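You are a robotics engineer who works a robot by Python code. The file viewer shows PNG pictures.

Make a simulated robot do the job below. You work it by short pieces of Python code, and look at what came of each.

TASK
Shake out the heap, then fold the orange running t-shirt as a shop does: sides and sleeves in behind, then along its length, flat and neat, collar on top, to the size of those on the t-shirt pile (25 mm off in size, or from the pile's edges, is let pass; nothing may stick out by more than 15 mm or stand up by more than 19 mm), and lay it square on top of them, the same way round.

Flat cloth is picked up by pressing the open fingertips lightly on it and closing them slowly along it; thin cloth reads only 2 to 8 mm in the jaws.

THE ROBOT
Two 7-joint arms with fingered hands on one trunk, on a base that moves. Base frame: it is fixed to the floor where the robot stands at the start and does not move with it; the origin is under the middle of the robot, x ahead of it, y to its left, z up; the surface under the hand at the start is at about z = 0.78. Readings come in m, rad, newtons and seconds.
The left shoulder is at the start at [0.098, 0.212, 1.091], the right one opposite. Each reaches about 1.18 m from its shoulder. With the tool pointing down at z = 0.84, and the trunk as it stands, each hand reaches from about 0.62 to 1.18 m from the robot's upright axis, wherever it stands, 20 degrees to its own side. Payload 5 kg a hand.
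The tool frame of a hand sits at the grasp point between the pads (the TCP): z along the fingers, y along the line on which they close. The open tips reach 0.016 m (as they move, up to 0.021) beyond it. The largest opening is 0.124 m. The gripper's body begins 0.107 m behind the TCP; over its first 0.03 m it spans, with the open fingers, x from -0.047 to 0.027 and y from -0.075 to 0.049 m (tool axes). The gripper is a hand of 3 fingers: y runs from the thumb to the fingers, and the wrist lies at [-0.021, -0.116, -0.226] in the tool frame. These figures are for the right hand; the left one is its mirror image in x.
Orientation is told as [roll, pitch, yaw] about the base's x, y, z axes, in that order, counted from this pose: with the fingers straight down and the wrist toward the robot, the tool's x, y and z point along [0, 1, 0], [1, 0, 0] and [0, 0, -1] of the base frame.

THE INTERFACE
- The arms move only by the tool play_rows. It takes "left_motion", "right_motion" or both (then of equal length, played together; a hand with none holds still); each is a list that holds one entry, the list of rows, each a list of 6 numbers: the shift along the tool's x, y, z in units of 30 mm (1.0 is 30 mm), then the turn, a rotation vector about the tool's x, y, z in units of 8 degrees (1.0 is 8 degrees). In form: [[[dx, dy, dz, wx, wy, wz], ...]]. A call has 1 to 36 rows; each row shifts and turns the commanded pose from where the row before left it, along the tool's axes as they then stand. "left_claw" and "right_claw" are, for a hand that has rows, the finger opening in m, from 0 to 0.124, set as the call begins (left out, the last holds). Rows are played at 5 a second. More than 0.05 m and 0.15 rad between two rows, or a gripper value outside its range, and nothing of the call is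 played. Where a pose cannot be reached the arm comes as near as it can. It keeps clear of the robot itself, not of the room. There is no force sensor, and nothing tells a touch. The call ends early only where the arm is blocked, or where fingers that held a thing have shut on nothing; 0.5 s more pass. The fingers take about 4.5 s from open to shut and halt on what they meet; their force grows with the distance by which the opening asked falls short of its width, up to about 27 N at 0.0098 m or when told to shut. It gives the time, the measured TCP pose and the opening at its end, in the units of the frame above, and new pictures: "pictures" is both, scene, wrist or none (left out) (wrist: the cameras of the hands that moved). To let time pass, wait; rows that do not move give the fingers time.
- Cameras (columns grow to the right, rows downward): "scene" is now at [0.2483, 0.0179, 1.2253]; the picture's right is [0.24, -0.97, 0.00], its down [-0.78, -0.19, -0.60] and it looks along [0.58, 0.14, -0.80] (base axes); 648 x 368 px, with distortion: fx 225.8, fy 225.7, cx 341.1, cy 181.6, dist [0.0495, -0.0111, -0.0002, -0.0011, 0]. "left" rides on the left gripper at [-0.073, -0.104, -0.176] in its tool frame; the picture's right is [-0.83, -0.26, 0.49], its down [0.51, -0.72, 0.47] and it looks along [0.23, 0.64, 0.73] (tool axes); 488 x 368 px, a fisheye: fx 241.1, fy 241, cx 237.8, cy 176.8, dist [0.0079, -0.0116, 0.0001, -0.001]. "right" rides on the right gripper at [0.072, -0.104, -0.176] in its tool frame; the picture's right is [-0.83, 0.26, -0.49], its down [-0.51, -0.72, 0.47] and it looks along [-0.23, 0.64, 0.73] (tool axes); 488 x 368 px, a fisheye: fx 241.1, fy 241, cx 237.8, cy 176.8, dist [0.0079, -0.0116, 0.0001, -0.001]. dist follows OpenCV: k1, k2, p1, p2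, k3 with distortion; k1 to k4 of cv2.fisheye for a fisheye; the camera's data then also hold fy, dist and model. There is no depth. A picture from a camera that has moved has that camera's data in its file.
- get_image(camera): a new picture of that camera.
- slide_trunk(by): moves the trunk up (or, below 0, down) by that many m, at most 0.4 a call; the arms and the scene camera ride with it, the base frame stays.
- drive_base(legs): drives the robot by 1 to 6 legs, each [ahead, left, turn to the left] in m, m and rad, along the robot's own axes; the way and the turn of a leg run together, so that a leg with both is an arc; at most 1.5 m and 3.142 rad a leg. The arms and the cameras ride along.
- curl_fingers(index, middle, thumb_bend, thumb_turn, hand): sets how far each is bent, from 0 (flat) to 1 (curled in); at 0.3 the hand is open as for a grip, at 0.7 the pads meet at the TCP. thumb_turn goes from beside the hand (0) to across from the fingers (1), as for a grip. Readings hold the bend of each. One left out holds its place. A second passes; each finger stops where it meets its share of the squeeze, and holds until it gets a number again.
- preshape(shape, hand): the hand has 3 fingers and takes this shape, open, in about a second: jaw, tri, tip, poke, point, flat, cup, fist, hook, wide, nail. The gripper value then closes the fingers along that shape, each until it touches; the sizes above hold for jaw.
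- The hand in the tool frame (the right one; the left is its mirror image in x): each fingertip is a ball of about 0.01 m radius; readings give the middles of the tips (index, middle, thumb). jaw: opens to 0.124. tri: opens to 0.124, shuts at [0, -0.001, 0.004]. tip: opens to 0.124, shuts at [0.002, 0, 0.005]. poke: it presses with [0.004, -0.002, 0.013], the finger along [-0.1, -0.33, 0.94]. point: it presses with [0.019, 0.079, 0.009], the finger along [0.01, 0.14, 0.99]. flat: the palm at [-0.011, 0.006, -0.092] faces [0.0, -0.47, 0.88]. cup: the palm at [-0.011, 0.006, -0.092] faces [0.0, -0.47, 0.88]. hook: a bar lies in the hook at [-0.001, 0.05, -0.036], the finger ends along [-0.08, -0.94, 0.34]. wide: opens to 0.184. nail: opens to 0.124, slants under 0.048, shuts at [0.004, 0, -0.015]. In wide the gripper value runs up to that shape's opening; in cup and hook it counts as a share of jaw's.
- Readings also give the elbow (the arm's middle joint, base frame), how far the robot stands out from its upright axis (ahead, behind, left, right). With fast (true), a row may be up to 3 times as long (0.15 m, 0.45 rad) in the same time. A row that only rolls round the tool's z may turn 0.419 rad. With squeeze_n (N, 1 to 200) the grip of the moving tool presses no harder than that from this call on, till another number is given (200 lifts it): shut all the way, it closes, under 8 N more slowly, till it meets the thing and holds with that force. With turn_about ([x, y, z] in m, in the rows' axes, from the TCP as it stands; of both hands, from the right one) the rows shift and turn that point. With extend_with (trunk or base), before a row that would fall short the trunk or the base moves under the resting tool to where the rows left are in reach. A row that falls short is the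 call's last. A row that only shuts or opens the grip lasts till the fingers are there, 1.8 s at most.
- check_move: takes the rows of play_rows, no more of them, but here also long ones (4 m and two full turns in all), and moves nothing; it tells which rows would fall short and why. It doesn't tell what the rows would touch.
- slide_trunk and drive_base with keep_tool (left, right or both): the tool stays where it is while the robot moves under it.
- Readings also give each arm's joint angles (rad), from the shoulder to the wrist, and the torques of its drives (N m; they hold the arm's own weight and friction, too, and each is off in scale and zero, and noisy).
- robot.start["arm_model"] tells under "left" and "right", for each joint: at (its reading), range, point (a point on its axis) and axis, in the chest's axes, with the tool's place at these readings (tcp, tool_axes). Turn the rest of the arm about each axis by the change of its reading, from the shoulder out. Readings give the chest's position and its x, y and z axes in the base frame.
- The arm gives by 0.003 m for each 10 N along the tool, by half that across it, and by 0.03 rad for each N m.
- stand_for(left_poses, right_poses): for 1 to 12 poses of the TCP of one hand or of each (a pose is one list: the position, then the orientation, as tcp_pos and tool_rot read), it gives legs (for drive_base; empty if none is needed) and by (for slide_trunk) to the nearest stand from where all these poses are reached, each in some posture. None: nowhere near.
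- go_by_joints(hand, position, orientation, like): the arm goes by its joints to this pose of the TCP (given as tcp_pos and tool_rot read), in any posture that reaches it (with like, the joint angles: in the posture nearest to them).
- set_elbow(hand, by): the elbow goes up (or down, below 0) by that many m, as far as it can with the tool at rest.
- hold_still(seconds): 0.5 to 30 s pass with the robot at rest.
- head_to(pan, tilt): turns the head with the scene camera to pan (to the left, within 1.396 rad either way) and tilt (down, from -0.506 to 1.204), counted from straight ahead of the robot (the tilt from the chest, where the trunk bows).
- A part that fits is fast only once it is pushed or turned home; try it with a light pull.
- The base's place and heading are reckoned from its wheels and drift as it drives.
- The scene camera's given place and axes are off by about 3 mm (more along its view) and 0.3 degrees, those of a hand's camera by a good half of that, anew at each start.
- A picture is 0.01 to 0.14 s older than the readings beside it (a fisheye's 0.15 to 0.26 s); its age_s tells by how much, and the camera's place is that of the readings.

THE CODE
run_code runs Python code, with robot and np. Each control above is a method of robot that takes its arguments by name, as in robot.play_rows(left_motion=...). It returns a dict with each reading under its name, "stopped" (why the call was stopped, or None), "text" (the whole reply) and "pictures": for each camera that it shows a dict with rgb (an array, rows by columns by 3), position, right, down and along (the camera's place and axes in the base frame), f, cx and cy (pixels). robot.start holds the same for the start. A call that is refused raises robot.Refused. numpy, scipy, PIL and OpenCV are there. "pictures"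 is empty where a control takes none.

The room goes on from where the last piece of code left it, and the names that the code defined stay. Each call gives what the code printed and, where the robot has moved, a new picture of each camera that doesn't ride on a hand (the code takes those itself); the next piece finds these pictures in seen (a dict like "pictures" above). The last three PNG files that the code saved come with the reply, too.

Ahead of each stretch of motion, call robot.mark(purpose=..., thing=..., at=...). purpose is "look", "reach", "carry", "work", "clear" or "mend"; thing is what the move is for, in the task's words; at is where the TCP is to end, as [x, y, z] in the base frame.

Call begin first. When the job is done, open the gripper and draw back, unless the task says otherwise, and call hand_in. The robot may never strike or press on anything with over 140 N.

Request:
begin()

```text
The code runs in /workdir/runs/start0.
clock: 0.0
left_tcp_pos: [0.6158, 0.2788, 1.062]
left_tool_rot: [-0.002, -0.002, -0.009]
left_grip_width: 0.1238
left_shape: jaw
left_bend: [0.3, 0.3, 0.3, 0.97]
left_fingertips: [[-0.0092, 0.0715, 0.0046], [0.0161, 0.0717, 0.0044], [0.0004, -0.0724, 0.0016]]
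left_joint angles: [2.012, 1.169, -0.836, 2.267, 1.311, -1.71, 0.96]
left_joint torques: [16.74, 2.8, 17.31, -0.96, -1.14, 0.7, 0.04]
left_elbow: [0.31, 0.6417, 1.0761]
right_tcp_pos: [0.5813, -0.149, 1.1327]
right_tool_rot: [-0.002, 0.005, -0.002]
right_grip_width: 0.1237
right_shape: jaw
right_bend: [0.3, 0.3, 0.3, 0.97]
right_fingertips: [[0.0083, 0.0706, 0.0042], [-0.0163, 0.0723, 0.0048], [-0.0001, -0.0721, 0.0019]]
right_joint angles: [2.601, 0.951, -1.312, 2.264, 1.503, -1.709, 1.29]
right_joint torques: [28.39, -6.08, 13.66, -7.2, -1.03, 0.47, 0.01]
right_elbow: [0.3761, -0.5811, 1.22]
trunk travel left (down, up): [-0.28, 0.283]
robot x, y, heading: [0.0019, -0.0014, -0.003]
stands out: [0.71, 0.3, 0.73, 0.66]
chest position: [0.0817, -0.0, 1.1029]
chest axes: [[0.8099, 0.0, -0.5866], [0.0, 1.0, 0.0], [0.5866, 0.0, 0.8099]]
head pan, tilt: [0.244, 0.93]
at 0 s; pictures: scene
```

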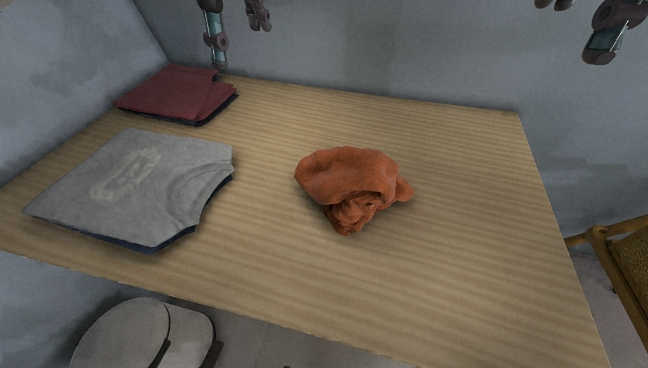

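```python
import numpy as np, cv2, json
from PIL import Image
s=robot.start
print(s.keys())
p=s['pictures']['scene']
print({k:(v if k!='rgb' else v.shape) for k,v in p.items()})
print(s['text'])
print(s['arm_model'])
im=Image.fromarray(p['rgb']).resize((648*3,368*3),Image.LANCZOS); im.save('a.png')
for c in ['left','right']:
    r=robot.get_image(camera=c)
    q=r['pictures'][c]
    print({k:(v if k!='rgb' else v.shape) for k,v in q.items()})
    Image.fromarray(q['rgb']).resize((488*2,368*2),Image.LANCZOS).save(c+'.png')
```

```text
dict_keys(['stopped', 'text', 'clock', 'left_tcp_pos', 'left_tool_rot', 'left_grip_width', 'left_shape', 'left_bend', 'left_fingertips', 'left_joint angles', 'left_joint torques', 'left_elbow', 'right_tcp_pos', 'right_tool_rot', 'right_grip_width', 'right_shape', 'right_bend', 'right_fingertips', 'right_joint angles', 'right_joint torques', 'right_elbow', 'trunk travel left (down, up)', 'robot x, y, heading', 'stands out', 'chest position', 'chest axes', 'head pan, tilt', 'pictures', 'arm_model'])
{'position': array([0.2483, 0.0179, 1.2253]), 'right': array([ 0.2419, -0.9703,  0.    ]), 'down': array([-0.7779, -0.194 , -0.5977]), 'along': array([ 0.58  ,  0.1446, -0.8017]), 'f': 225.8, 'cx': 341.1, 'cy': 181.6, 'fy': 225.7, 'dist': array([ 0.0495, -0.0111, -0.0002, -0.0011,  0.    ]), 'model': 'radial', 'age_s': 0.107, 'rgb': (368, 648, 3)}
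clock: 0.0
left_tcp_pos: [0.6158, 0.2788, 1.062]
left_tool_rot: [-0.002, -0.002, -0.009]
left_grip_width: 0.1238
left_shape: jaw
left_bend: [0.3, 0.3, 0.3, 0.97]
left_fingertips: [[-0.0092, 0.0715, 0.0046], [0.0161, 0.0717, 0.0044], [0.0004, -0.0724, 0.0016]]
left_joint angles: [2.012, 1.169, -0.836, 2.267, 1.311, -1.71, 0.96]
left_joint torques: [16.74, 2.8, 17.31, -0.96, -1.14, 0.7, 0.04]
left_elbow: [0.31, 0.6417, 1.0761]
right_tcp_pos: [0.5813, -0.149, 1.1327]
right_tool_rot: [-0.002, 0.005, -0.002]
right_grip_width: 0.1237
right_shape: jaw
right_bend: [0.3, 0.3, 0.3, 0.97]
right_fingertips: [[0.0083, 0.0706, 0.0042], [-0.0163, 0.0723, 0.0048], [-0.0001, -0.0721, 0.0019]]
right_joint angles: [2.601, 0.951, -1.312, 2.264, 1.503, -1.709, 1.29]
right_joint torques: [28.39, -6.08, 13.66, -7.2, -1.03, 0.47, 0.01]
right_elbow: [0.3761, -0.5811, 1.22]
trunk travel left (down, up): [-0.28, 0.283]
robot x, y, heading: [0.0019, -0.0014, -0.003]
stands out: [0.71, 0.3, 0.73, 0.66]
chest position: [0.0817, -0.0, 1.1029]
chest axes: [[0.8099, 0.0, -0.5866], [0.0, 1.0, 0.0], [0.5866, 0.0, 0.8099]]
head pan, tilt: [0.244, 0.93]
{'left': {'at': [2.01254, 1.1692, -0.83584, 2.26771, 1.31161, -1.71025, 0.95923], 'range': [[-1.15192, 2.96706], [-0.40143, 2.56563], [-2.56563, 2.56563], [0.03491, 2.51327], [-2.86234, 2.86234], [-2.00713, 2.00713], [-3.00197, 3.00197]], 'point': [[0.02, 0.1279, 0.0], [0.02, 0.2117, 0.0], [0.0707, 0.3438, 0.024], [0.2009, 0.6417, 0.1122], [0.222, 0.5454, 0.2197], [0.2301, 0.3012, 0.3943], [0.2827, 0.3009, 0.3782]], 'axis': [[0.0, -1.0, 0.0], [-0.4275, 0.0, 0.904], [-0.3533, -0.9204, -0.1671], [0.8751, -0.2621, -0.4068], [-0.0268, 0.8131, -0.5814], [-0.2427, -0.5695, -0.7853], [-0.9566, 0.0058, 0.2914]], 'slides': [False, False, False, False, False, False, False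], 'tcp': [0.4563, 0.2787, 0.28], 'tool_axes': [[0.0072, 1.0, 0.0037], [0.8084, -0.008, 0.5886], [0.5886, -0.0013, -0.8084]]}, 'right': {'at': [2.60019, 0.95033, -1.31266, 2.26334, 1.50343, -1.70833, 1.2905], 'range': [[-1.15192, 2.96706], [-0.40143, 2.56563], [-2.56563, 2.56563], [0.03491, 2.51327], [-2.86234, 2.86234], [-2.00713, 2.00713], [-3.00197, 3.00197]], 'point': [[0.02, -0.128, 0.0], [0.02, -0.2117, 0.0], [0.063, -0.3285, 0.0715], [0.17, -0.5808, 0.2673], [0.1759, -0.4559, 0.3422], [0.1616, -0.17, 0.4329], [0.2141, -0.1701, 0.4165]], 'axis': [[0.0, -1.0, 0.0], [0.857, 0.0, -0.5154], [0.2996, -0.8137, 0.4982], [-0.9356, -0.1484, 0.3203], [-0.0476, 0.9521, 0.3021], [0.286, -0.2768, 0.9174], [0.9545, -0.0017, -0.2981]], 'slides': [False, False, False, False, False, False, False], 'tcp': [0.3871, -0.149, 0.3172], 'tool_axes': [[0.0017, 1.0, -0.0004], [0.8125, -0.0011, 0.5829], [0.5829, -0.0013, -0.8125]]}}
{'position': array([0.5106, 0.207 , 1.238 ]), 'right': array([-0.2669, -0.8284, -0.4924]), 'down': array([-0.7153,  0.5127, -0.4748]), 'along': array([ 0.6458,  0.2255, -0.7295]), 'f': 241.1, 'cx': 237.8, 'cy': 176.8, 'fy': 241.0, 'dist': array([ 0.0079, -0.0116,  0.0001, -0.001 ]), 'model': 'fisheye', 'age_s': 0.228, 'rgb': (368, 488, 3)}
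{'position': array([ 0.4789, -0.0767,  1.3098]), 'right': array([ 0.262 , -0.83  ,  0.4925]), 'down': array([-0.7238, -0.5065, -0.4685]), 'along': array([ 0.6383, -0.2338, -0.7334]), 'f': 241.1, 'cx': 237.8, 'cy': 176.8, 'fy': 241.0, 'dist': array([ 0.0079, -0.0116,  0.0001, -0.001 ]), 'model': 'fisheye', 'age_s': 0.203, 'rgb': (368, 488, 3)}
at 0 s; pictures: a.png, left.png, right.png
```

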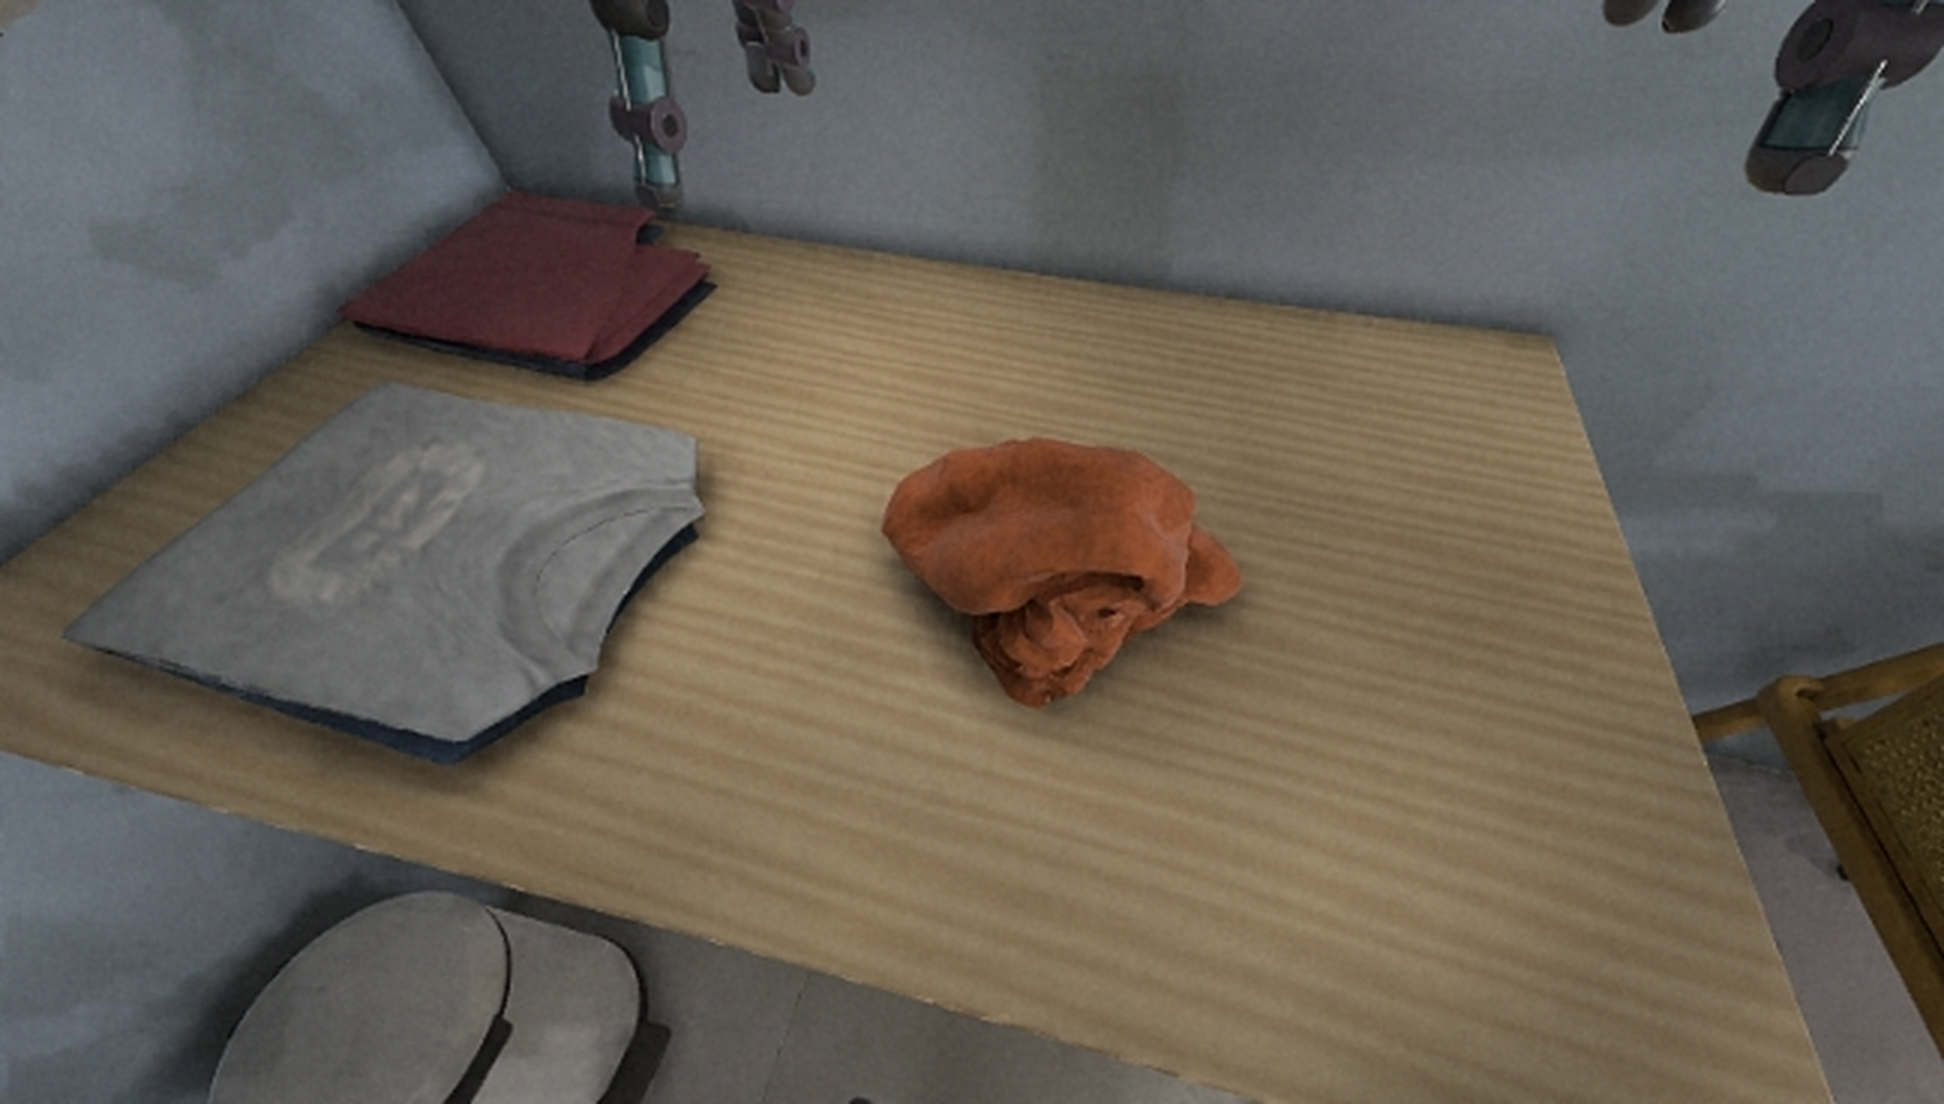

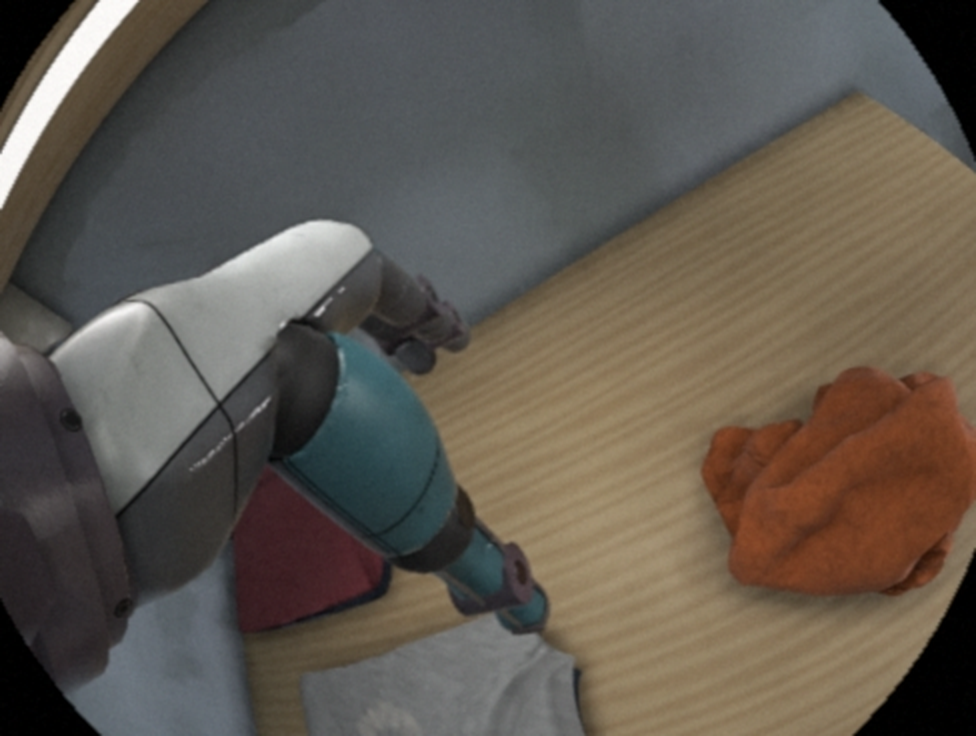

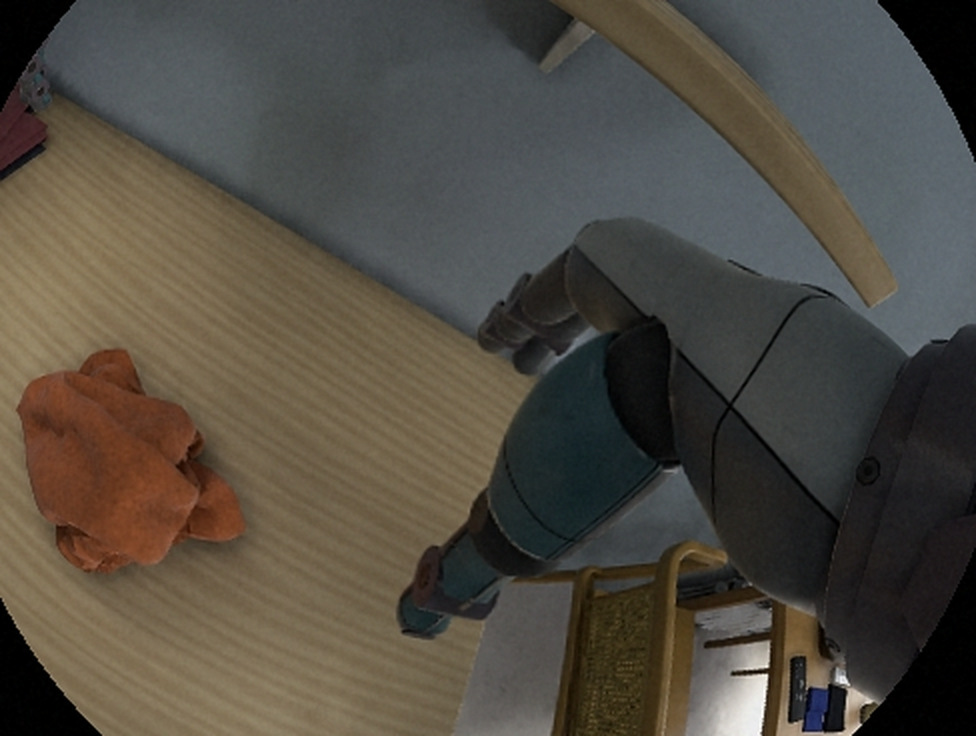

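```python
from scipy.spatial.transform import Rotation as Rot
def camR(p): return np.stack([p['right'],p['down'],p['along']],1)
def K(p): return np.array([[p['f'],0,p['cx']],[0,p.get('fy',p['f']),p['cy']],[0,0,1.]])
def ray(p,uv):
    uv=np.array(uv,float).reshape(-1,1,2)
    if p['model']=='fisheye':
        x=(uv[:,0,0]-p['cx'])/p['f']; y=(uv[:,0,1]-p['cy'])/p['fy']
        td=np.hypot(x,y); t=td.copy(); k=p['dist']
        for i in range(30):
            t=td/(1+k[0]*t**2+k[1]*t**4+k[2]*t**6+k[3]*t**8)
        s=np.sin(t)/np.maximum(td,1e-9)
        d=np.stack([x*s,y*s,np.cos(t)],1)
    else:
        n=cv2.undistortPointsIter(uv,K(p),np.array(p['dist']),None,None,(cv2.TERM_CRITERIA_COUNT|cv2.TERM_CRITERIA_EPS,100,1e-9)).reshape(-1,2)
        d=np.c_[n,np.ones(len(n))]
    d=d@camR(p).T
    return d/np.linalg.norm(d,axis=1)[:,None]
def onz(p,uv,z=0.78):
    d=ray(p,uv); t=(z-p['position'][2])/d[:,2]
    return p['position']+d*t[:,None]
def proj(p,P):
    P=np.array(P,float).reshape(-1,3); c=(P-p['position'])@camR(p); k=p['dist']
    if p['model']=='fisheye':
        r=np.hypot(c[:,0],c[:,1]); t=np.arctan2(r,c[:,2])
        td=t*(1+k[0]*t**2+k[1]*t**4+k[2]*t**6+k[3]*t**8)
        x=c[:,0]/np.maximum(r,1e-9)*td; y=c[:,1]/np.maximum(r,1e-9)*td
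        bad=t>1.4
    else:
        x=c[:,0]/c[:,2]; y=c[:,1]/c[:,2]; r2=x*x+y*y
        bad=(c[:,2]<=0)|(r2>4)
        f=1+k[0]*r2+k[1]*r2**2+k[4]*r2**3
        x,y=x*f+2*k[2]*x*y+k[3]*(r2+2*x*x), y*f+k[2]*(r2+2*y*y)+2*k[3]*x*y
    uv=np.stack([x*p['f']+p['cx'],y*p['fy']+p['cy']],1); uv[bad]=-1000
    return uv
def tri(ps,uvs):
    A=np.zeros((3,3));b=np.zeros(3);L=[]
    for p,uv in zip(ps,uvs):
        d=ray(p,uv)[0]; M=np.eye(3)-np.outer(d,d); A+=M; b+=M@p['position']; L.append((M,p['position']))
    X=np.linalg.solve(A,b)
    return X,[float(np.linalg.norm(M@(X-o))) for M,o in L]
def top(p,z=0.78,xr=(0.25,1.25),yr=(-0.6,0.9),res=0.001,name='top.png',grid=0.1,gain=1.0,pts=None):
    xs=np.arange(xr[1],xr[0],-res); ys=np.arange(yr[1],yr[0],-res)
    X,Y=np.meshgrid(xs,ys,indexing='ij')
    uv=proj(p,np.stack([X.ravel(),Y.ravel(),np.full(X.size,z)],1)).astype(np.float32)
    o=cv2.remap(p['rgb'],uv[:,0].reshape(X.shape),uv[:,1].reshape(X.shape),cv2.INTER_CUBIC)
    o=np.clip(o*gain,0,255).astype(np.uint8)
    raw=o.copy()
    if grid:
        g=o.copy()
        for x in np.arange(np.ceil(xr[0]/grid)*grid,xr[1],grid):
            r=int(round((xr[1]-x)/res)); cv2.line(g,(0,r),(o.shape[1],r),(255,255,255),1)
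        for y in np.arange(np.ceil(yr[0]/grid)*grid,yr[1],grid):
            c=int(round((yr[1]-y)/res)); cv2.line(g,(c,0),(c,o.shape[0]),(255,255,255),1)
        o=cv2.addWeighted(o,0.75,g,0.25,0)
        for x in np.arange(np.ceil(xr[0]/grid)*grid,xr[1],grid):
            r=int(round((xr[1]-x)/res)); cv2.putText(o,'%.2f'%x,(2,r-2),0,0.45,(255,255,0),1)
        for y in np.arange(np.ceil(yr[0]/grid)*grid,yr[1],grid):
            c=int(round((yr[1]-y)/res)); cv2.putText(o,'%.2f'%y,(c+2,12),0,0.45,(255,255,0),1)
    if pts is not None:
        for q in pts: cv2.circle(o,(int(round((yr[1]-q[1])/res)),int(round((xr[1]-q[0])/res))),4,(0,255,0),1)
    if name: Image.fromarray(o).save(name)
    return raw
def show(p,name,scale=3,box=None,gain=1.0):
    a=np.clip(p['rgb']*gain,0,255).astype(np.uint8)
    im=Image.fromarray(a)
    if box: im=im.crop(box)
    im.resize((int(im.width*scale),int(im.height*scale)),Image.LANCZOS).save(name)
P0=s['pictures']['scene']
L0=robot.get_image(camera='left')['pictures']['left']; R0=robot.get_image(camera='right')['pictures']['right']
top(P0,gain=1.3)
np.set_printoptions(precision=4,suppress=True)
print('far right corner',tri([P0,L0],[(1552/3,337/3),(860/2,92/2)]))
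print('pile corner',tri([P0,L0],[(388/3,383/3),(303/2,673/2)]))
print('red corner',tri([P0,L0],[(341/3,314/3),(243/2,632/2)]))
print(onz(P0,[(1552/3,337/3),(510/3,190/3),(0,750/3),(1270/3,1100/3),(1830/3,1100/3)]))
```

```text
far right corner (array([ 0.9416, -0.3554,  0.794 ]), [0.0020789453201122063, 0.0020789453201119365])
pile corner (array([0.596 , 0.7032, 0.7982]), [0.00022550672883420598, 0.00022550672883433681])
red corner (array([0.6792, 0.8381, 0.7903]), [0.0008625062766383424, 0.0008625062766385619])
[[ 0.9605 -0.365   0.78  ]
 [ 0.9597  0.8686  0.78  ]
 [ 0.2538  0.6915  0.78  ]
 [ 0.2645 -0.1054  0.78  ]
 [ 0.3352 -0.3712  0.78  ]]
at 0 s; pictures: top.png
```

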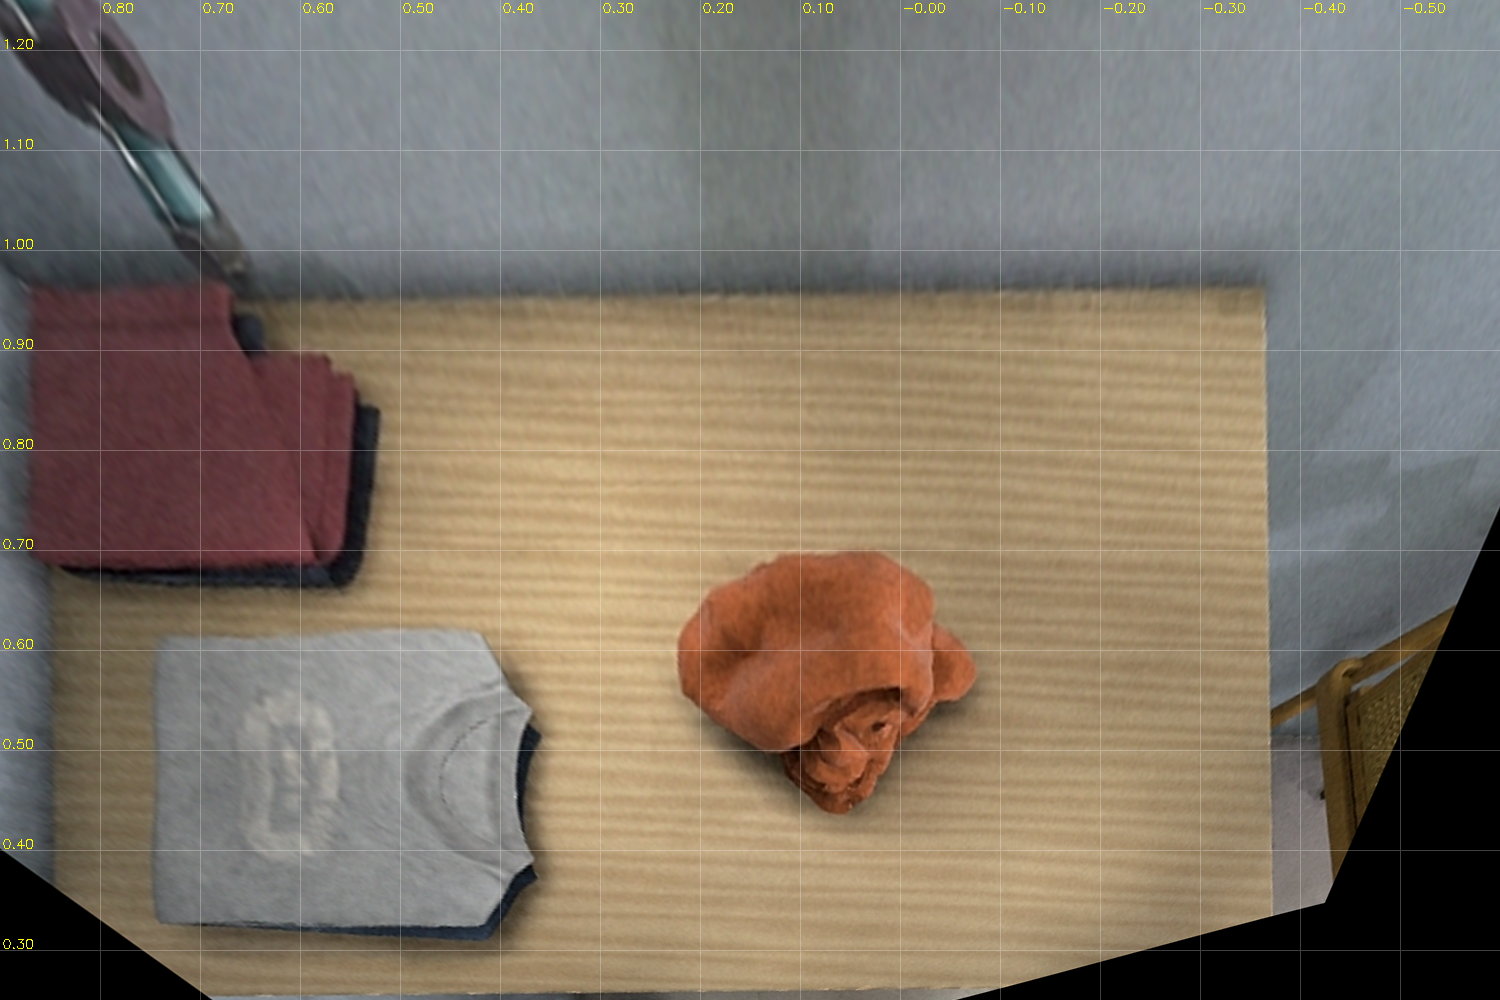

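```python
import time
def onx(p,uv,x):
    d=ray(p,uv); t=(x-p['position'][0])/d[:,0]
    return p['position']+d*t[:,None]
print('bracket low',onx(R0,[(545/2,68/2),(590/2,35/2)],0.96))
for x in [0.96,0.85,0.78,0.72,0.66]:
    print(x,'R shelf',onx(R0,[(872/2,305/2),(897/2,288/2),(560/2,5/2),(665/2,3/2),(740/2,150/2),(790/2,125/2)],x).round(3).tolist())
    print(x,'L shelf',onx(L0,[(205/2,2/2),(5/2,285/2),(100/2,115/2),(0,180/2),(135/2,0),(0,130/2),(70/2,325/2)],x).round(3).tolist())
show(P0,'a.png',8,(280,130,430,250),1.4)
show(L0,'b.png',7,(335,165,488,315),1.3)
show(R0,'c.png',7,(0,160,140,300),1.4)
```

```text
bracket low [[ 0.96   -0.0879  1.1723]
 [ 0.96   -0.1021  1.2276]]
0.96 R shelf [[0.96, -0.58, 1.244], [0.96, -0.58, 1.288], [0.96, -0.063, 1.235], [0.96, -0.135, 1.3], [0.96, -0.29, 1.239], [0.96, -0.307, 1.298]]
0.96 L shelf [[0.96, 0.306, 1.284], [0.96, 0.715, 1.282], [0.96, 0.451, 1.287], [0.96, 0.588, 1.35], [0.96, 0.348, 1.336], [0.96, 0.539, 1.38], [0.96, 0.707, 1.175]]
0.85 R shelf [[0.85, -0.465, 1.259], [0.85, -0.465, 1.293], [0.85, -0.066, 1.252], [0.85, -0.122, 1.302], [0.85, -0.242, 1.255], [0.85, -0.254, 1.301]]
0.85 L shelf [[0.85, 0.282, 1.272], [0.85, 0.591, 1.271], [0.85, 0.391, 1.275], [0.85, 0.495, 1.323], [0.85, 0.313, 1.312], [0.85, 0.458, 1.345], [0.85, 0.584, 1.191]]
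0.78 R shelf [[0.78, -0.392, 1.269], [0.78, -0.392, 1.296], [0.78, -0.068, 1.263], [0.78, -0.113, 1.303], [0.78, -0.21, 1.265], [0.78, -0.221, 1.303]]
0.78 L shelf [[0.78, 0.267, 1.265], [0.78, 0.511, 1.264], [0.78, 0.353, 1.268], [0.78, 0.435, 1.305], [0.78, 0.291, 1.297], [0.78, 0.406, 1.323], [0.78, 0.507, 1.2]]
0.72 R shelf [[0.72, -0.329, 1.277], [0.72, -0.329, 1.299], [0.72, -0.07, 1.272], [0.72, -0.106, 1.305], [0.72, -0.184, 1.274], [0.72, -0.192, 1.304]]
0.72 L shelf [[0.72, 0.253, 1.259], [0.72, 0.444, 1.259], [0.72, 0.321, 1.261], [0.72, 0.385, 1.29], [0.72, 0.273, 1.284], [0.72, 0.362, 1.304], [0.72, 0.44, 1.209]]
0.66 R shelf [[0.66, -0.266, 1.285], [0.66, -0.266, 1.302], [0.66, -0.071, 1.282], [0.66, -0.099, 1.306], [0.66, -0.157, 1.283], [0.66, -0.163, 1.306]]
0.66 L shelf [[0.66, 0.24, 1.253], [0.66, 0.376, 1.253], [0.66, 0.288, 1.254], [0.66, 0.334, 1.275], [0.66, 0.254, 1.271], [0.66, 0.317, 1.285], [0.66, 0.373, 1.217]]
at 0 s; pictures: a.png, b.png, c.png
```

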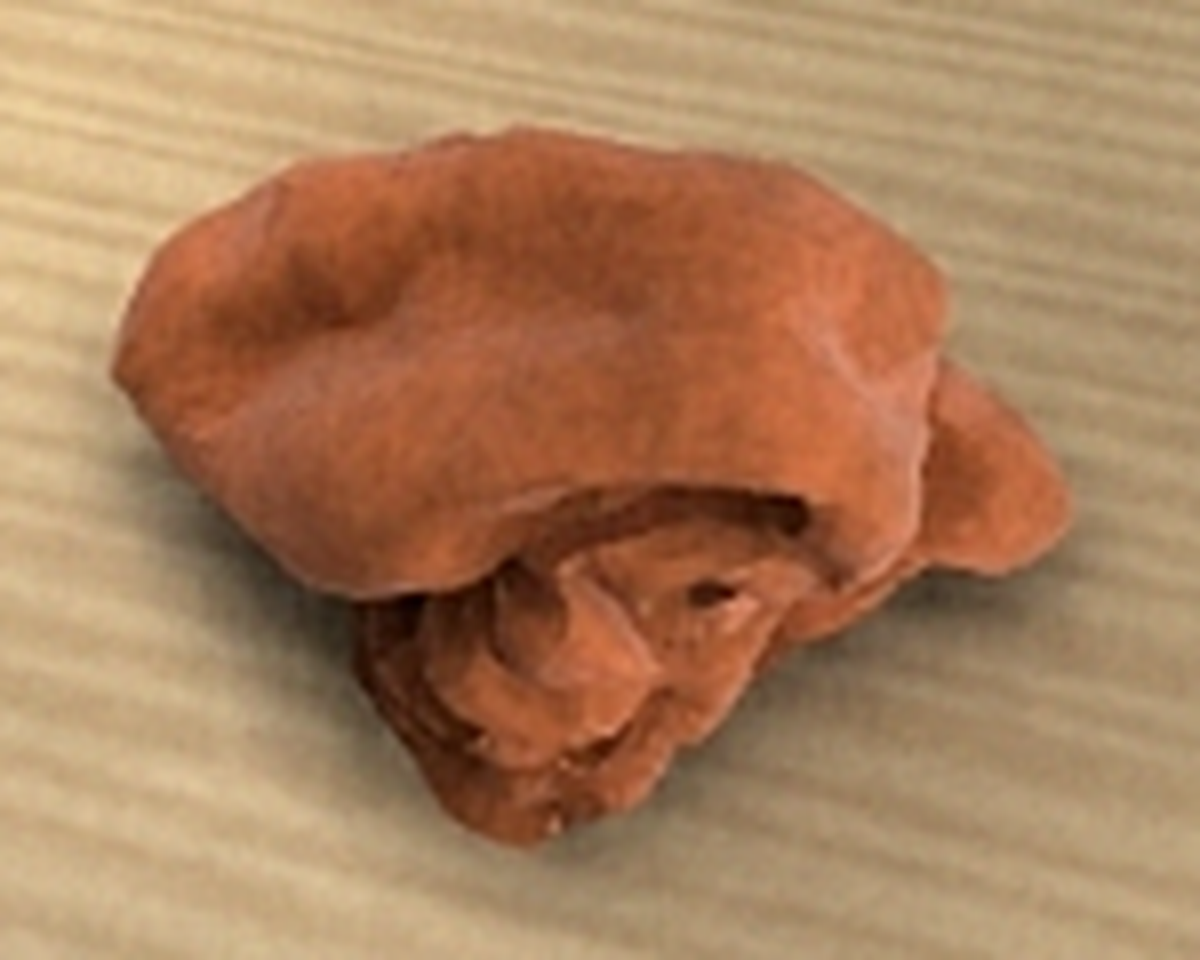

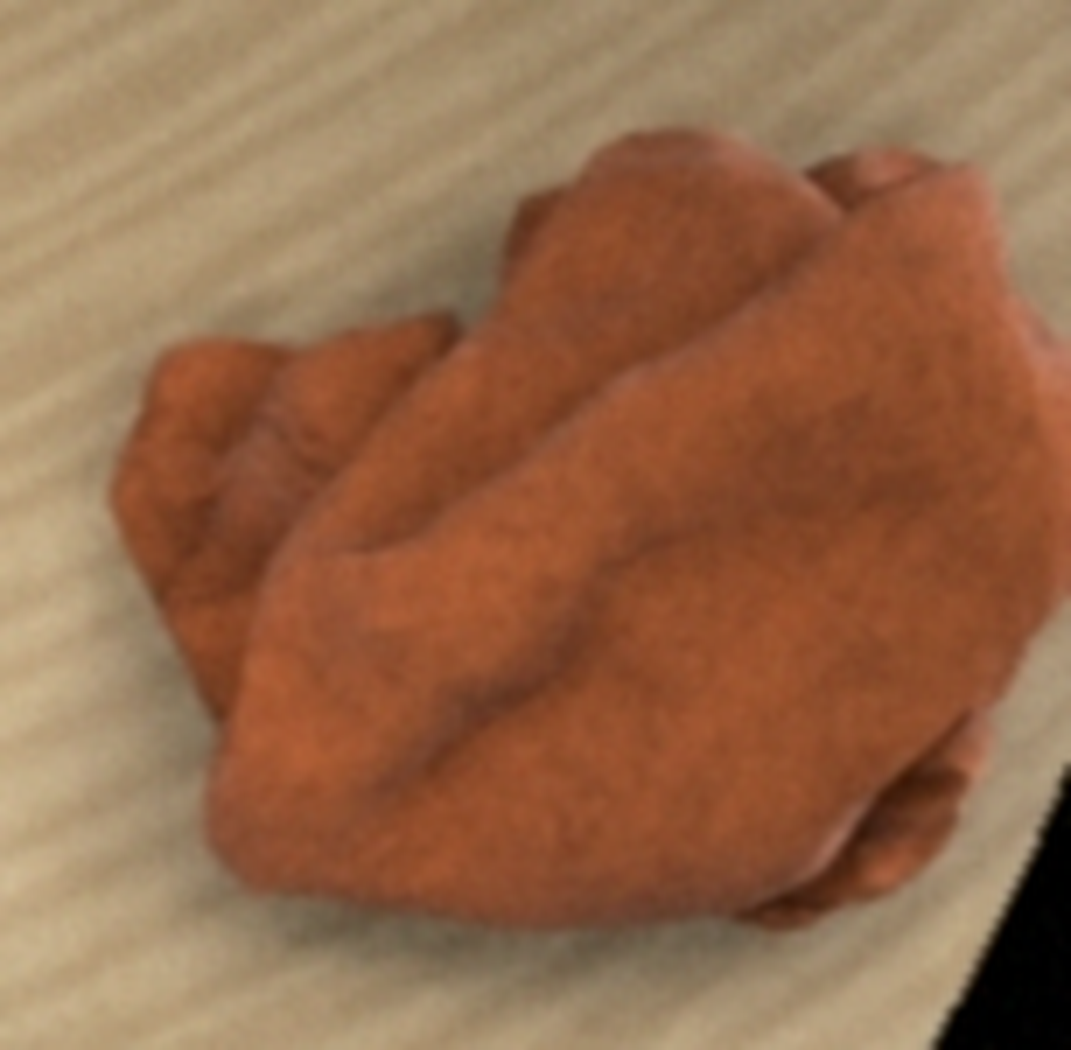

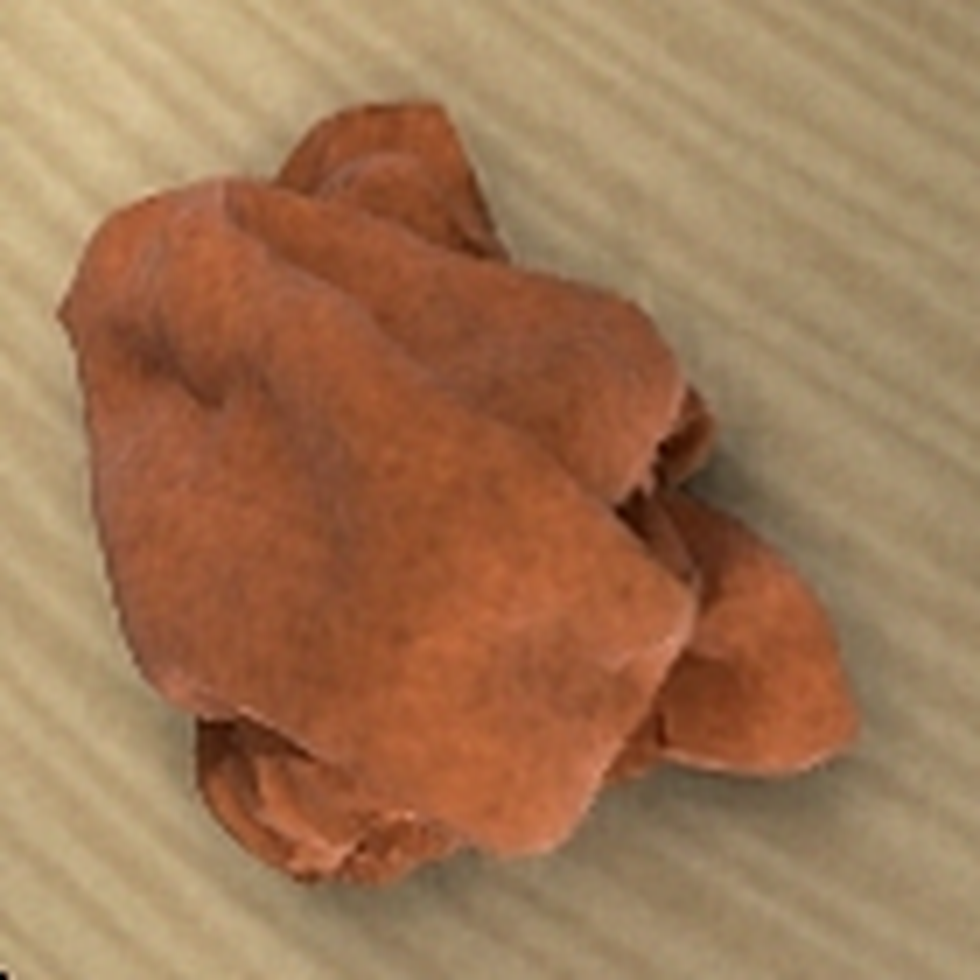

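```python
from scipy.spatial.transform import Slerp
from scipy.interpolate import PchipInterpolator
RB=np.array([[0,1,0],[1,0,0],[0,0,-1.]]).T
def Rof(rpy): return Rot.from_euler('xyz',rpy).as_matrix()@RB
def rpyof(R): return Rot.from_matrix(R@RB.T).as_euler('xyz')
def D(r,p,y): return Rof(np.radians([r,p,y]))
ST={'r':s}
def meas(h): r=ST['r']; return np.array(r[h+'_tcp_pos']),Rof(r[h+'_tool_rot'])
CMD={h:meas(h) for h in ['left','right']}
def sync(hs=('left','right')):
    for h in hs: CMD[h]=meas(h)
def rep(r):
    ST['r']=r
    print('t',r['clock'],'stopped:',r['stopped'])
    for h in ['left','right']:
        print(' ',h,np.array(r[h+'_tcp_pos']),np.degrees(r[h+'_tool_rot']).round(1),'w',r[h+'_grip_width'],'elb',np.array(r[h+'_elbow']).round(2),'q',np.array(r[h+'_joint angles']).round(2),'cmd-err',((np.array(r[h+'_tcp_pos'])-CMD[h][0])*1000).round(1))
    print('  base',r['robot x, y, heading'],'out',r['stands out'],'trunk',r['trunk travel left (down, up)'],'chest',r['chest position'])
def torows(h,poses):
    p,R=CMD[h]; rows=[]
    for q,S in poses:
        rows.append(list(map(float,np.r_[R.T@(np.array(q)-p)/0.03, Rot.from_matrix(R.T@S).as_rotvec()/np.radians(8)])))
        p,R=np.array(q),S
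    return rows
def curve(h,wps,smooth=True,start=None):
    p0,R0=start if start is not None else CMD[h]
    Ps=[p0];Rs=[R0]
    for w in wps:
        Ps.append(np.array(w[0],float)); Rs.append(Rs[-1] if w[1] is None else w[1])
    seg=[max(np.linalg.norm(Ps[i+1]-Ps[i])/0.04,Rot.from_matrix(Rs[i].T@Rs[i+1]).magnitude()/0.12,1e-3) for i in range(len(Ps)-1)]
    T=np.r_[0,np.cumsum(seg)]; L=T[-1]; T=T/L
    f=PchipInterpolator(T,np.array(Ps)) if (smooth and len(Ps)>2) else (lambda t:np.array([np.interp(t,T,np.array(Ps)[:,k]) for k in range(3)]).T)
    sl=Slerp(T,Rot.from_matrix(np.array(Rs)))
    return f,sl,L
def ease(n,e=0.25):
    t=(np.arange(n)+0.5)/n; v=np.minimum(1,np.minimum(t/e+0.25,(1-t)/e+0.2)) if e>0 else np.ones(n)
    return np.clip(np.cumsum(v)/v.sum(),0,1)
def plan(left=None,right=None,speed=1.0,n=None,smooth=True,e=0.25):
    cs={h:curve(h,w,smooth) for h,w in (('left',left),('right',right)) if w}
    if n is None: n=max(1,int(np.ceil(max(c[2] for c in cs.values())/speed*1.15)))
    while True:
        t=ease(n,e); out={h:list(zip(c[0](t),c[1](t).as_matrix())) for h,c in cs.items()}
        ok=True
        for h in out:
            a=np.array(torows(h,out[h]))
            if np.linalg.norm(a[:,:3],axis=1).max()*0.03>0.0495 or np.linalg.norm(a[:,3:],axis=1).max()*np.radians(8)>0.148: ok=False
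        if ok: return out
        n+=1
def chk(out):
    n=len(next(iter(out.values()))); k=int(np.ceil(n/36))
    idx=list(range(n-1,-1,-k))[::-1]
    r=robot.check_move(**{h+'_motion':[torows(h,[out[h][i] for i in idx])] for h in out})
    print('CHECK',n,'rows:',r['text'][:900]); return r
def play(out,lc=None,rc=None,quiet=False,**kw):
    n=len(next(iter(out.values()))); i=0
    while i<n:
        j=min(n,i+36); a={h+'_motion':[torows(h,out[h][i:j])] for h in out}
        if i==0:
            if lc is not None: a['left_claw']=lc
            if rc is not None: a['right_claw']=rc
        r=robot.play_rows(**a,**kw); ST['r']=r
        for h in out: CMD[h]=(np.array(out[h][j-1][0]),out[h][j-1][1])
        if r['stopped']:
            rep(r); print(r['text'][:600]); sync(list(out)); return r
        i=j
    if not quiet: rep(r)
    return r
def go(left=None,right=None,lc=None,rc=None,speed=1.0,n=None,smooth=True,e=0.25,**kw):
    return play(plan(left,right,speed,n,smooth,e),lc,rc,**kw)
def pic(c): return robot.get_image(camera=c)['pictures'][c]
print(onz(P0,[(140,300),(75,360),(215,320),(220,345)],0.3))
for pts in [[(0.3,0.25),(0.3,-0.1),(0.88,0.25),(0.88,-0.2),(0.5,0.05)]]:
    Lp=[[x,y,0.80,0,0,0] for x,y in pts]; Rp=[[x,-y,0.80,0,0,0] for x,y in pts]
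    print(robot.stand_for(left_poses=Lp,right_poses=Rp)['text'])
print(robot.stand_for(right_poses=[[0.47,0.06,0.8,0,0,0],[0.45,0,1.6,0,0,0]])['text'])
chk(plan(right=[((0.47,0.06,0.82),D(0,0,0))]))
chk(plan(right=[((0.47,0.06,0.82),D(0,0,60))]))
print('tri heap',tri([P0,R0],[(280+1072/8,130+515/8),(858/7,160+730/7)]),tri([P0,R0,L0],[(280+112/8,130+372/8),(58/7,160+318/7),(335+245/7,165+880/7)]))
```

```text
[[0.2319 0.7532 0.3   ]
 [0.0465 0.8183 0.3   ]
 [0.2362 0.4614 0.3   ]
 [0.1791 0.4058 0.3   ]]
legs: None
by: None
legs: []
by: 0.2
CHECK 12 rows: right hand would fall short: row 8 (row 8: joint 4 at its end (1 is at the shoulder); short by 0.029 m and 0.0 rad; another posture of the arm reaches the last pose; with extend_with the robot looks for a place from which the rows are in reach)
right fingertips at the last pose, as now bent (base frame): [[0.541, 0.069, 0.816], [0.542, 0.044, 0.815], [0.398, 0.06, 0.818]]
CHECK 12 rows: every row is in reach
right fingertips at the last pose, as now bent (base frame): [[0.498, 0.126, 0.816], [0.52, 0.114, 0.815], [0.434, -0.002, 0.818]]
tri heap (array([ 0.5632, -0.0733,  0.7969]), [0.0002574231640209921, 0.0002574231640209261]) (array([0.5251, 0.1965, 0.826 ]), [0.0009194661604750903, 0.0028736413712680806, 0.002473298207542786])
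at 0 s; pictures: scene
```

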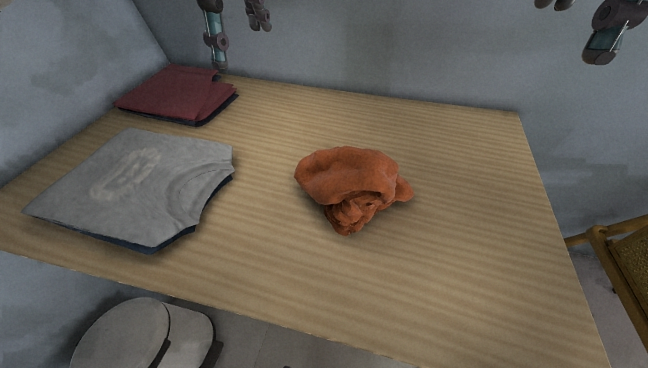

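```python
AM=s['arm_model']
def fk(h,q,chest=None):
    m=AM[h]; R=np.eye(3); t=np.zeros(3); pts=[];axs=[]
    for i in range(7):
        a=np.array(m['axis'][i]);a=a/np.linalg.norm(a); p=np.array(m['point'][i])
        pts.append(R@p+t); axs.append(R@a)
        Ri=Rot.from_rotvec(a*(q[i]-m['at'][i])).as_matrix()
        t=R@(p-Ri@p)+t; R=R@Ri
    tcp=R@np.array(m['tcp'])+t; T=R@np.array(m['tool_axes']).T
    cp,cR=chest if chest is not None else chestnow()
    return cR@tcp+cp,cR@T,np.array(pts)@cR.T+cp,np.array(axs)@cR.T
def chestnow():
    r=ST['r']; return np.array(r['chest position']),np.array(r['chest axes']).T
def ik(h,p,R,q0,chest=None,it=60):
    q=np.array(q0,float); rg=np.array(AM[h]['range'])
    for i in range(it):
        x,T,pts,ax=fk(h,q,chest)
        e=np.r_[p-x,0.3*Rot.from_matrix(R@T.T).as_rotvec()]
        if np.linalg.norm(e)<3e-4: break
        J=np.r_[np.cross(ax,x-pts).T,0.3*ax.T]
        w=np.ones(7)
        for k in range(3):
            Jw=J*w; dq=w*(Jw.T@np.linalg.solve(Jw@Jw.T+1e-3*np.eye(6),e))
            bad=((q+dq<rg[:,0])|(q+dq>rg[:,1]))&(w>0.1)
            if not bad.any(): break
            w[bad]=0.02
        m=np.abs(dq).max()
        if m>0.3: dq*=0.3/m
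        q=np.clip(q+dq,rg[:,0],rg[:,1])
    return q,np.linalg.norm(e)
for h in ['left','right']:
    x,T,pts,ax=fk(h,s[h+'_joint angles']); print(x,np.degrees(rpyof(T)),pts.round(3))
cp,cR=chestnow()
for dx,dz in [(-0.2,0),(-0.2,0.2),(-0.15,0.25),(-0.3,0.0),(-0.3,0.2)]:
    ch=(cp+[dx,0,dz],cR); print('stand',dx,dz)
    for y in [0.2,0,-0.3]:
        print(y,[ (x,'ok' if ik('right',np.array([x,y,0.8]),D(0,0,0),s['right_joint angles'],ch)[1]<2e-3 else '--') for x in [0.25,0.3,0.35,0.4,0.5,0.7,0.8,0.85,0.9]])
```

```text
[0.6159 0.2788 1.0618] [-0.113  -0.1301 -0.3918] [[0.098 0.128 1.091]
 [0.098 0.212 1.091]
 [0.153 0.344 1.081]
 [0.31  0.642 1.076]
 [0.391 0.545 1.15 ]
 [0.5   0.301 1.287]
 [0.533 0.301 1.243]]
[ 0.5811 -0.1494  1.1333] [-0.1115  0.1634 -0.0666] [[ 0.098 -0.128  1.091]
 [ 0.098 -0.212  1.091]
 [ 0.175 -0.329  1.124]
 [ 0.376 -0.581  1.22 ]
 [ 0.424 -0.456  1.277]
 [ 0.466 -0.17   1.359]
 [ 0.499 -0.17   1.315]]
stand -0.2 0
0.2 [(0.25, 'ok'), (0.3, 'ok'), (0.35, 'ok'), (0.4, 'ok'), (0.5, 'ok'), (0.7, 'ok'), (0.8, 'ok'), (0.85, 'ok'), (0.9, '--')]
0 [(0.25, '--'), (0.3, '--'), (0.35, 'ok'), (0.4, 'ok'), (0.5, 'ok'), (0.7, 'ok'), (0.8, 'ok'), (0.85, 'ok'), (0.9, 'ok')]
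-0.3 [(0.25, '--'), (0.3, '--'), (0.35, 'ok'), (0.4, 'ok'), (0.5, 'ok'), (0.7, 'ok'), (0.8, 'ok'), (0.85, 'ok'), (0.9, 'ok')]
stand -0.2 0.2
0.2 [(0.25, 'ok'), (0.3, 'ok'), (0.35, 'ok'), (0.4, 'ok'), (0.5, 'ok'), (0.7, 'ok'), (0.8, 'ok'), (0.85, '--'), (0.9, '--')]
0 [(0.25, 'ok'), (0.3, 'ok'), (0.35, 'ok'), (0.4, 'ok'), (0.5, 'ok'), (0.7, 'ok'), (0.8, 'ok'), (0.85, 'ok'), (0.9, '--')]
-0.3 [(0.25, 'ok'), (0.3, 'ok'), (0.35, 'ok'), (0.4, 'ok'), (0.5, 'ok'), (0.7, 'ok'), (0.8, 'ok'), (0.85, 'ok'), (0.9, '--')]
stand -0.15 0.25
0.2 [(0.25, 'ok'), (0.3, 'ok'), (0.35, 'ok'), (0.4, 'ok'), (0.5, 'ok'), (0.7, 'ok'), (0.8, 'ok'), (0.85, '--'), (0.9, '--')]
0 [(0.25, 'ok'), (0.3, 'ok'), (0.35, 'ok'), (0.4, 'ok'), (0.5, 'ok'), (0.7, 'ok'), (0.8, 'ok'), (0.85, 'ok'), (0.9, 'ok')]
-0.3 [(0.25, 'ok'), (0.3, 'ok'), (0.35, 'ok'), (0.4, 'ok'), (0.5, 'ok'), (0.7, 'ok'), (0.8, 'ok'), (0.85, 'ok'), (0.9, 'ok')]
stand -0.3 0.0
0.2 [(0.25, 'ok'), (0.3, 'ok'), (0.35, 'ok'), (0.4, 'ok'), (0.5, 'ok'), (0.7, 'ok'), (0.8, '--'), (0.85, '--'), (0.9, '--')]
0 [(0.25, 'ok'), (0.3, 'ok'), (0.35, 'ok'), (0.4, 'ok'), (0.5, 'ok'), (0.7, 'ok'), (0.8, 'ok'), (0.85, '--'), (0.9, '--')]
-0.3 [(0.25, 'ok'), (0.3, 'ok'), (0.35, 'ok'), (0.4, 'ok'), (0.5, 'ok'), (0.7, 'ok'), (0.8, 'ok'), (0.85, '--'), (0.9, '--')]
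stand -0.3 0.2
0.2 [(0.25, 'ok'), (0.3, 'ok'), (0.35, 'ok'), (0.4, 'ok'), (0.5, 'ok'), (0.7, 'ok'), (0.8, '--'), (0.85, '--'), (0.9, '--')]
0 [(0.25, 'ok'), (0.3, 'ok'), (0.35, 'ok'), (0.4, 'ok'), (0.5, 'ok'), (0.7, 'ok'), (0.8, '--'), (0.85, '--'), (0.9, '--')]
-0.3 [(0.25, 'ok'), (0.3, 'ok'), (0.35, 'ok'), (0.4, 'ok'), (0.5, 'ok'), (0.7, 'ok'), (0.8, '--'), (0.85, '--'), (0.9, '--')]
at 0 s; pictures: none, as the robot has not moved
```

```python
robot.mark(purpose='reach',thing='orange running t-shirt',at=[0.41,-0.15,1.13])
r=robot.drive_base(legs=[[-0.17,0,0]]); ST['r']=r; sync(); rep(r)
r=robot.slide_trunk(by=0.2,keep_tool='both'); ST['r']=r; sync(); rep(r); print(r['chest axes'],r['head pan, tilt'])
P=pic('scene');L=pic('left');R_=pic('right')
print(P['position'],P['along'])
show(L,'b.png',2.5,None,1.3); show(R_,'c.png',2.5,None,1.3)
```

```text
t 2.1 stopped: None
  left [0.4487 0.2778 1.0619] [-0.1 -0.1 -0.5] w 0.1238 elb [0.14 0.64 1.08] q [ 2.01  1.17 -0.84  2.27  1.31 -1.71  0.96] cmd-err [0. 0. 0.]
  right [ 0.4141 -0.15    1.1322] [-0.1  0.3 -0.1] w 0.1237 elb [ 0.21 -0.58  1.22] q [ 2.6   0.95 -1.31  2.26  1.5  -1.71  1.29] cmd-err [0. 0. 0.]
  base [-0.1675, -0.0021, -0.003] out [0.71, 0.3, 0.73, 0.66] trunk [-0.28, 0.283] chest [-0.085, -0.0006, 1.1028]
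t 5.7 stopped: None
  left [0.4482 0.2774 1.0613] [-0.1 -0.1 -0.4] w 0.1238 elb [0.07 0.65 1.23] q [ 1.55  1.23 -1.12  2.28  0.96 -1.35  1.03] cmd-err [0. 0. 0.]
  right [ 0.4137 -0.1502  1.1314] [-0.1  0.3 -0.2] w 0.1237 elb [ 0.17 -0.59  1.35] q [ 2.16  1.   -1.62  2.37  1.11 -1.46  1.4 ] cmd-err [0. 0. 0.]
  base [-0.1677, -0.0021, -0.003] out [0.71, 0.26, 0.74, 0.67] trunk [-0.48, 0.083] chest [-0.1283, -0.0004, 1.2987]
[[0.9256, -0.0006, -0.3786], [0.0006, 1.0, 0.0], [0.3786, -0.0002, 0.9256]] [0.244, 0.93]
[0.0165 0.0172 1.441 ] [ 0.58    0.1443 -0.8017]
at 6 s; pictures: scene, b.png, c.png
```

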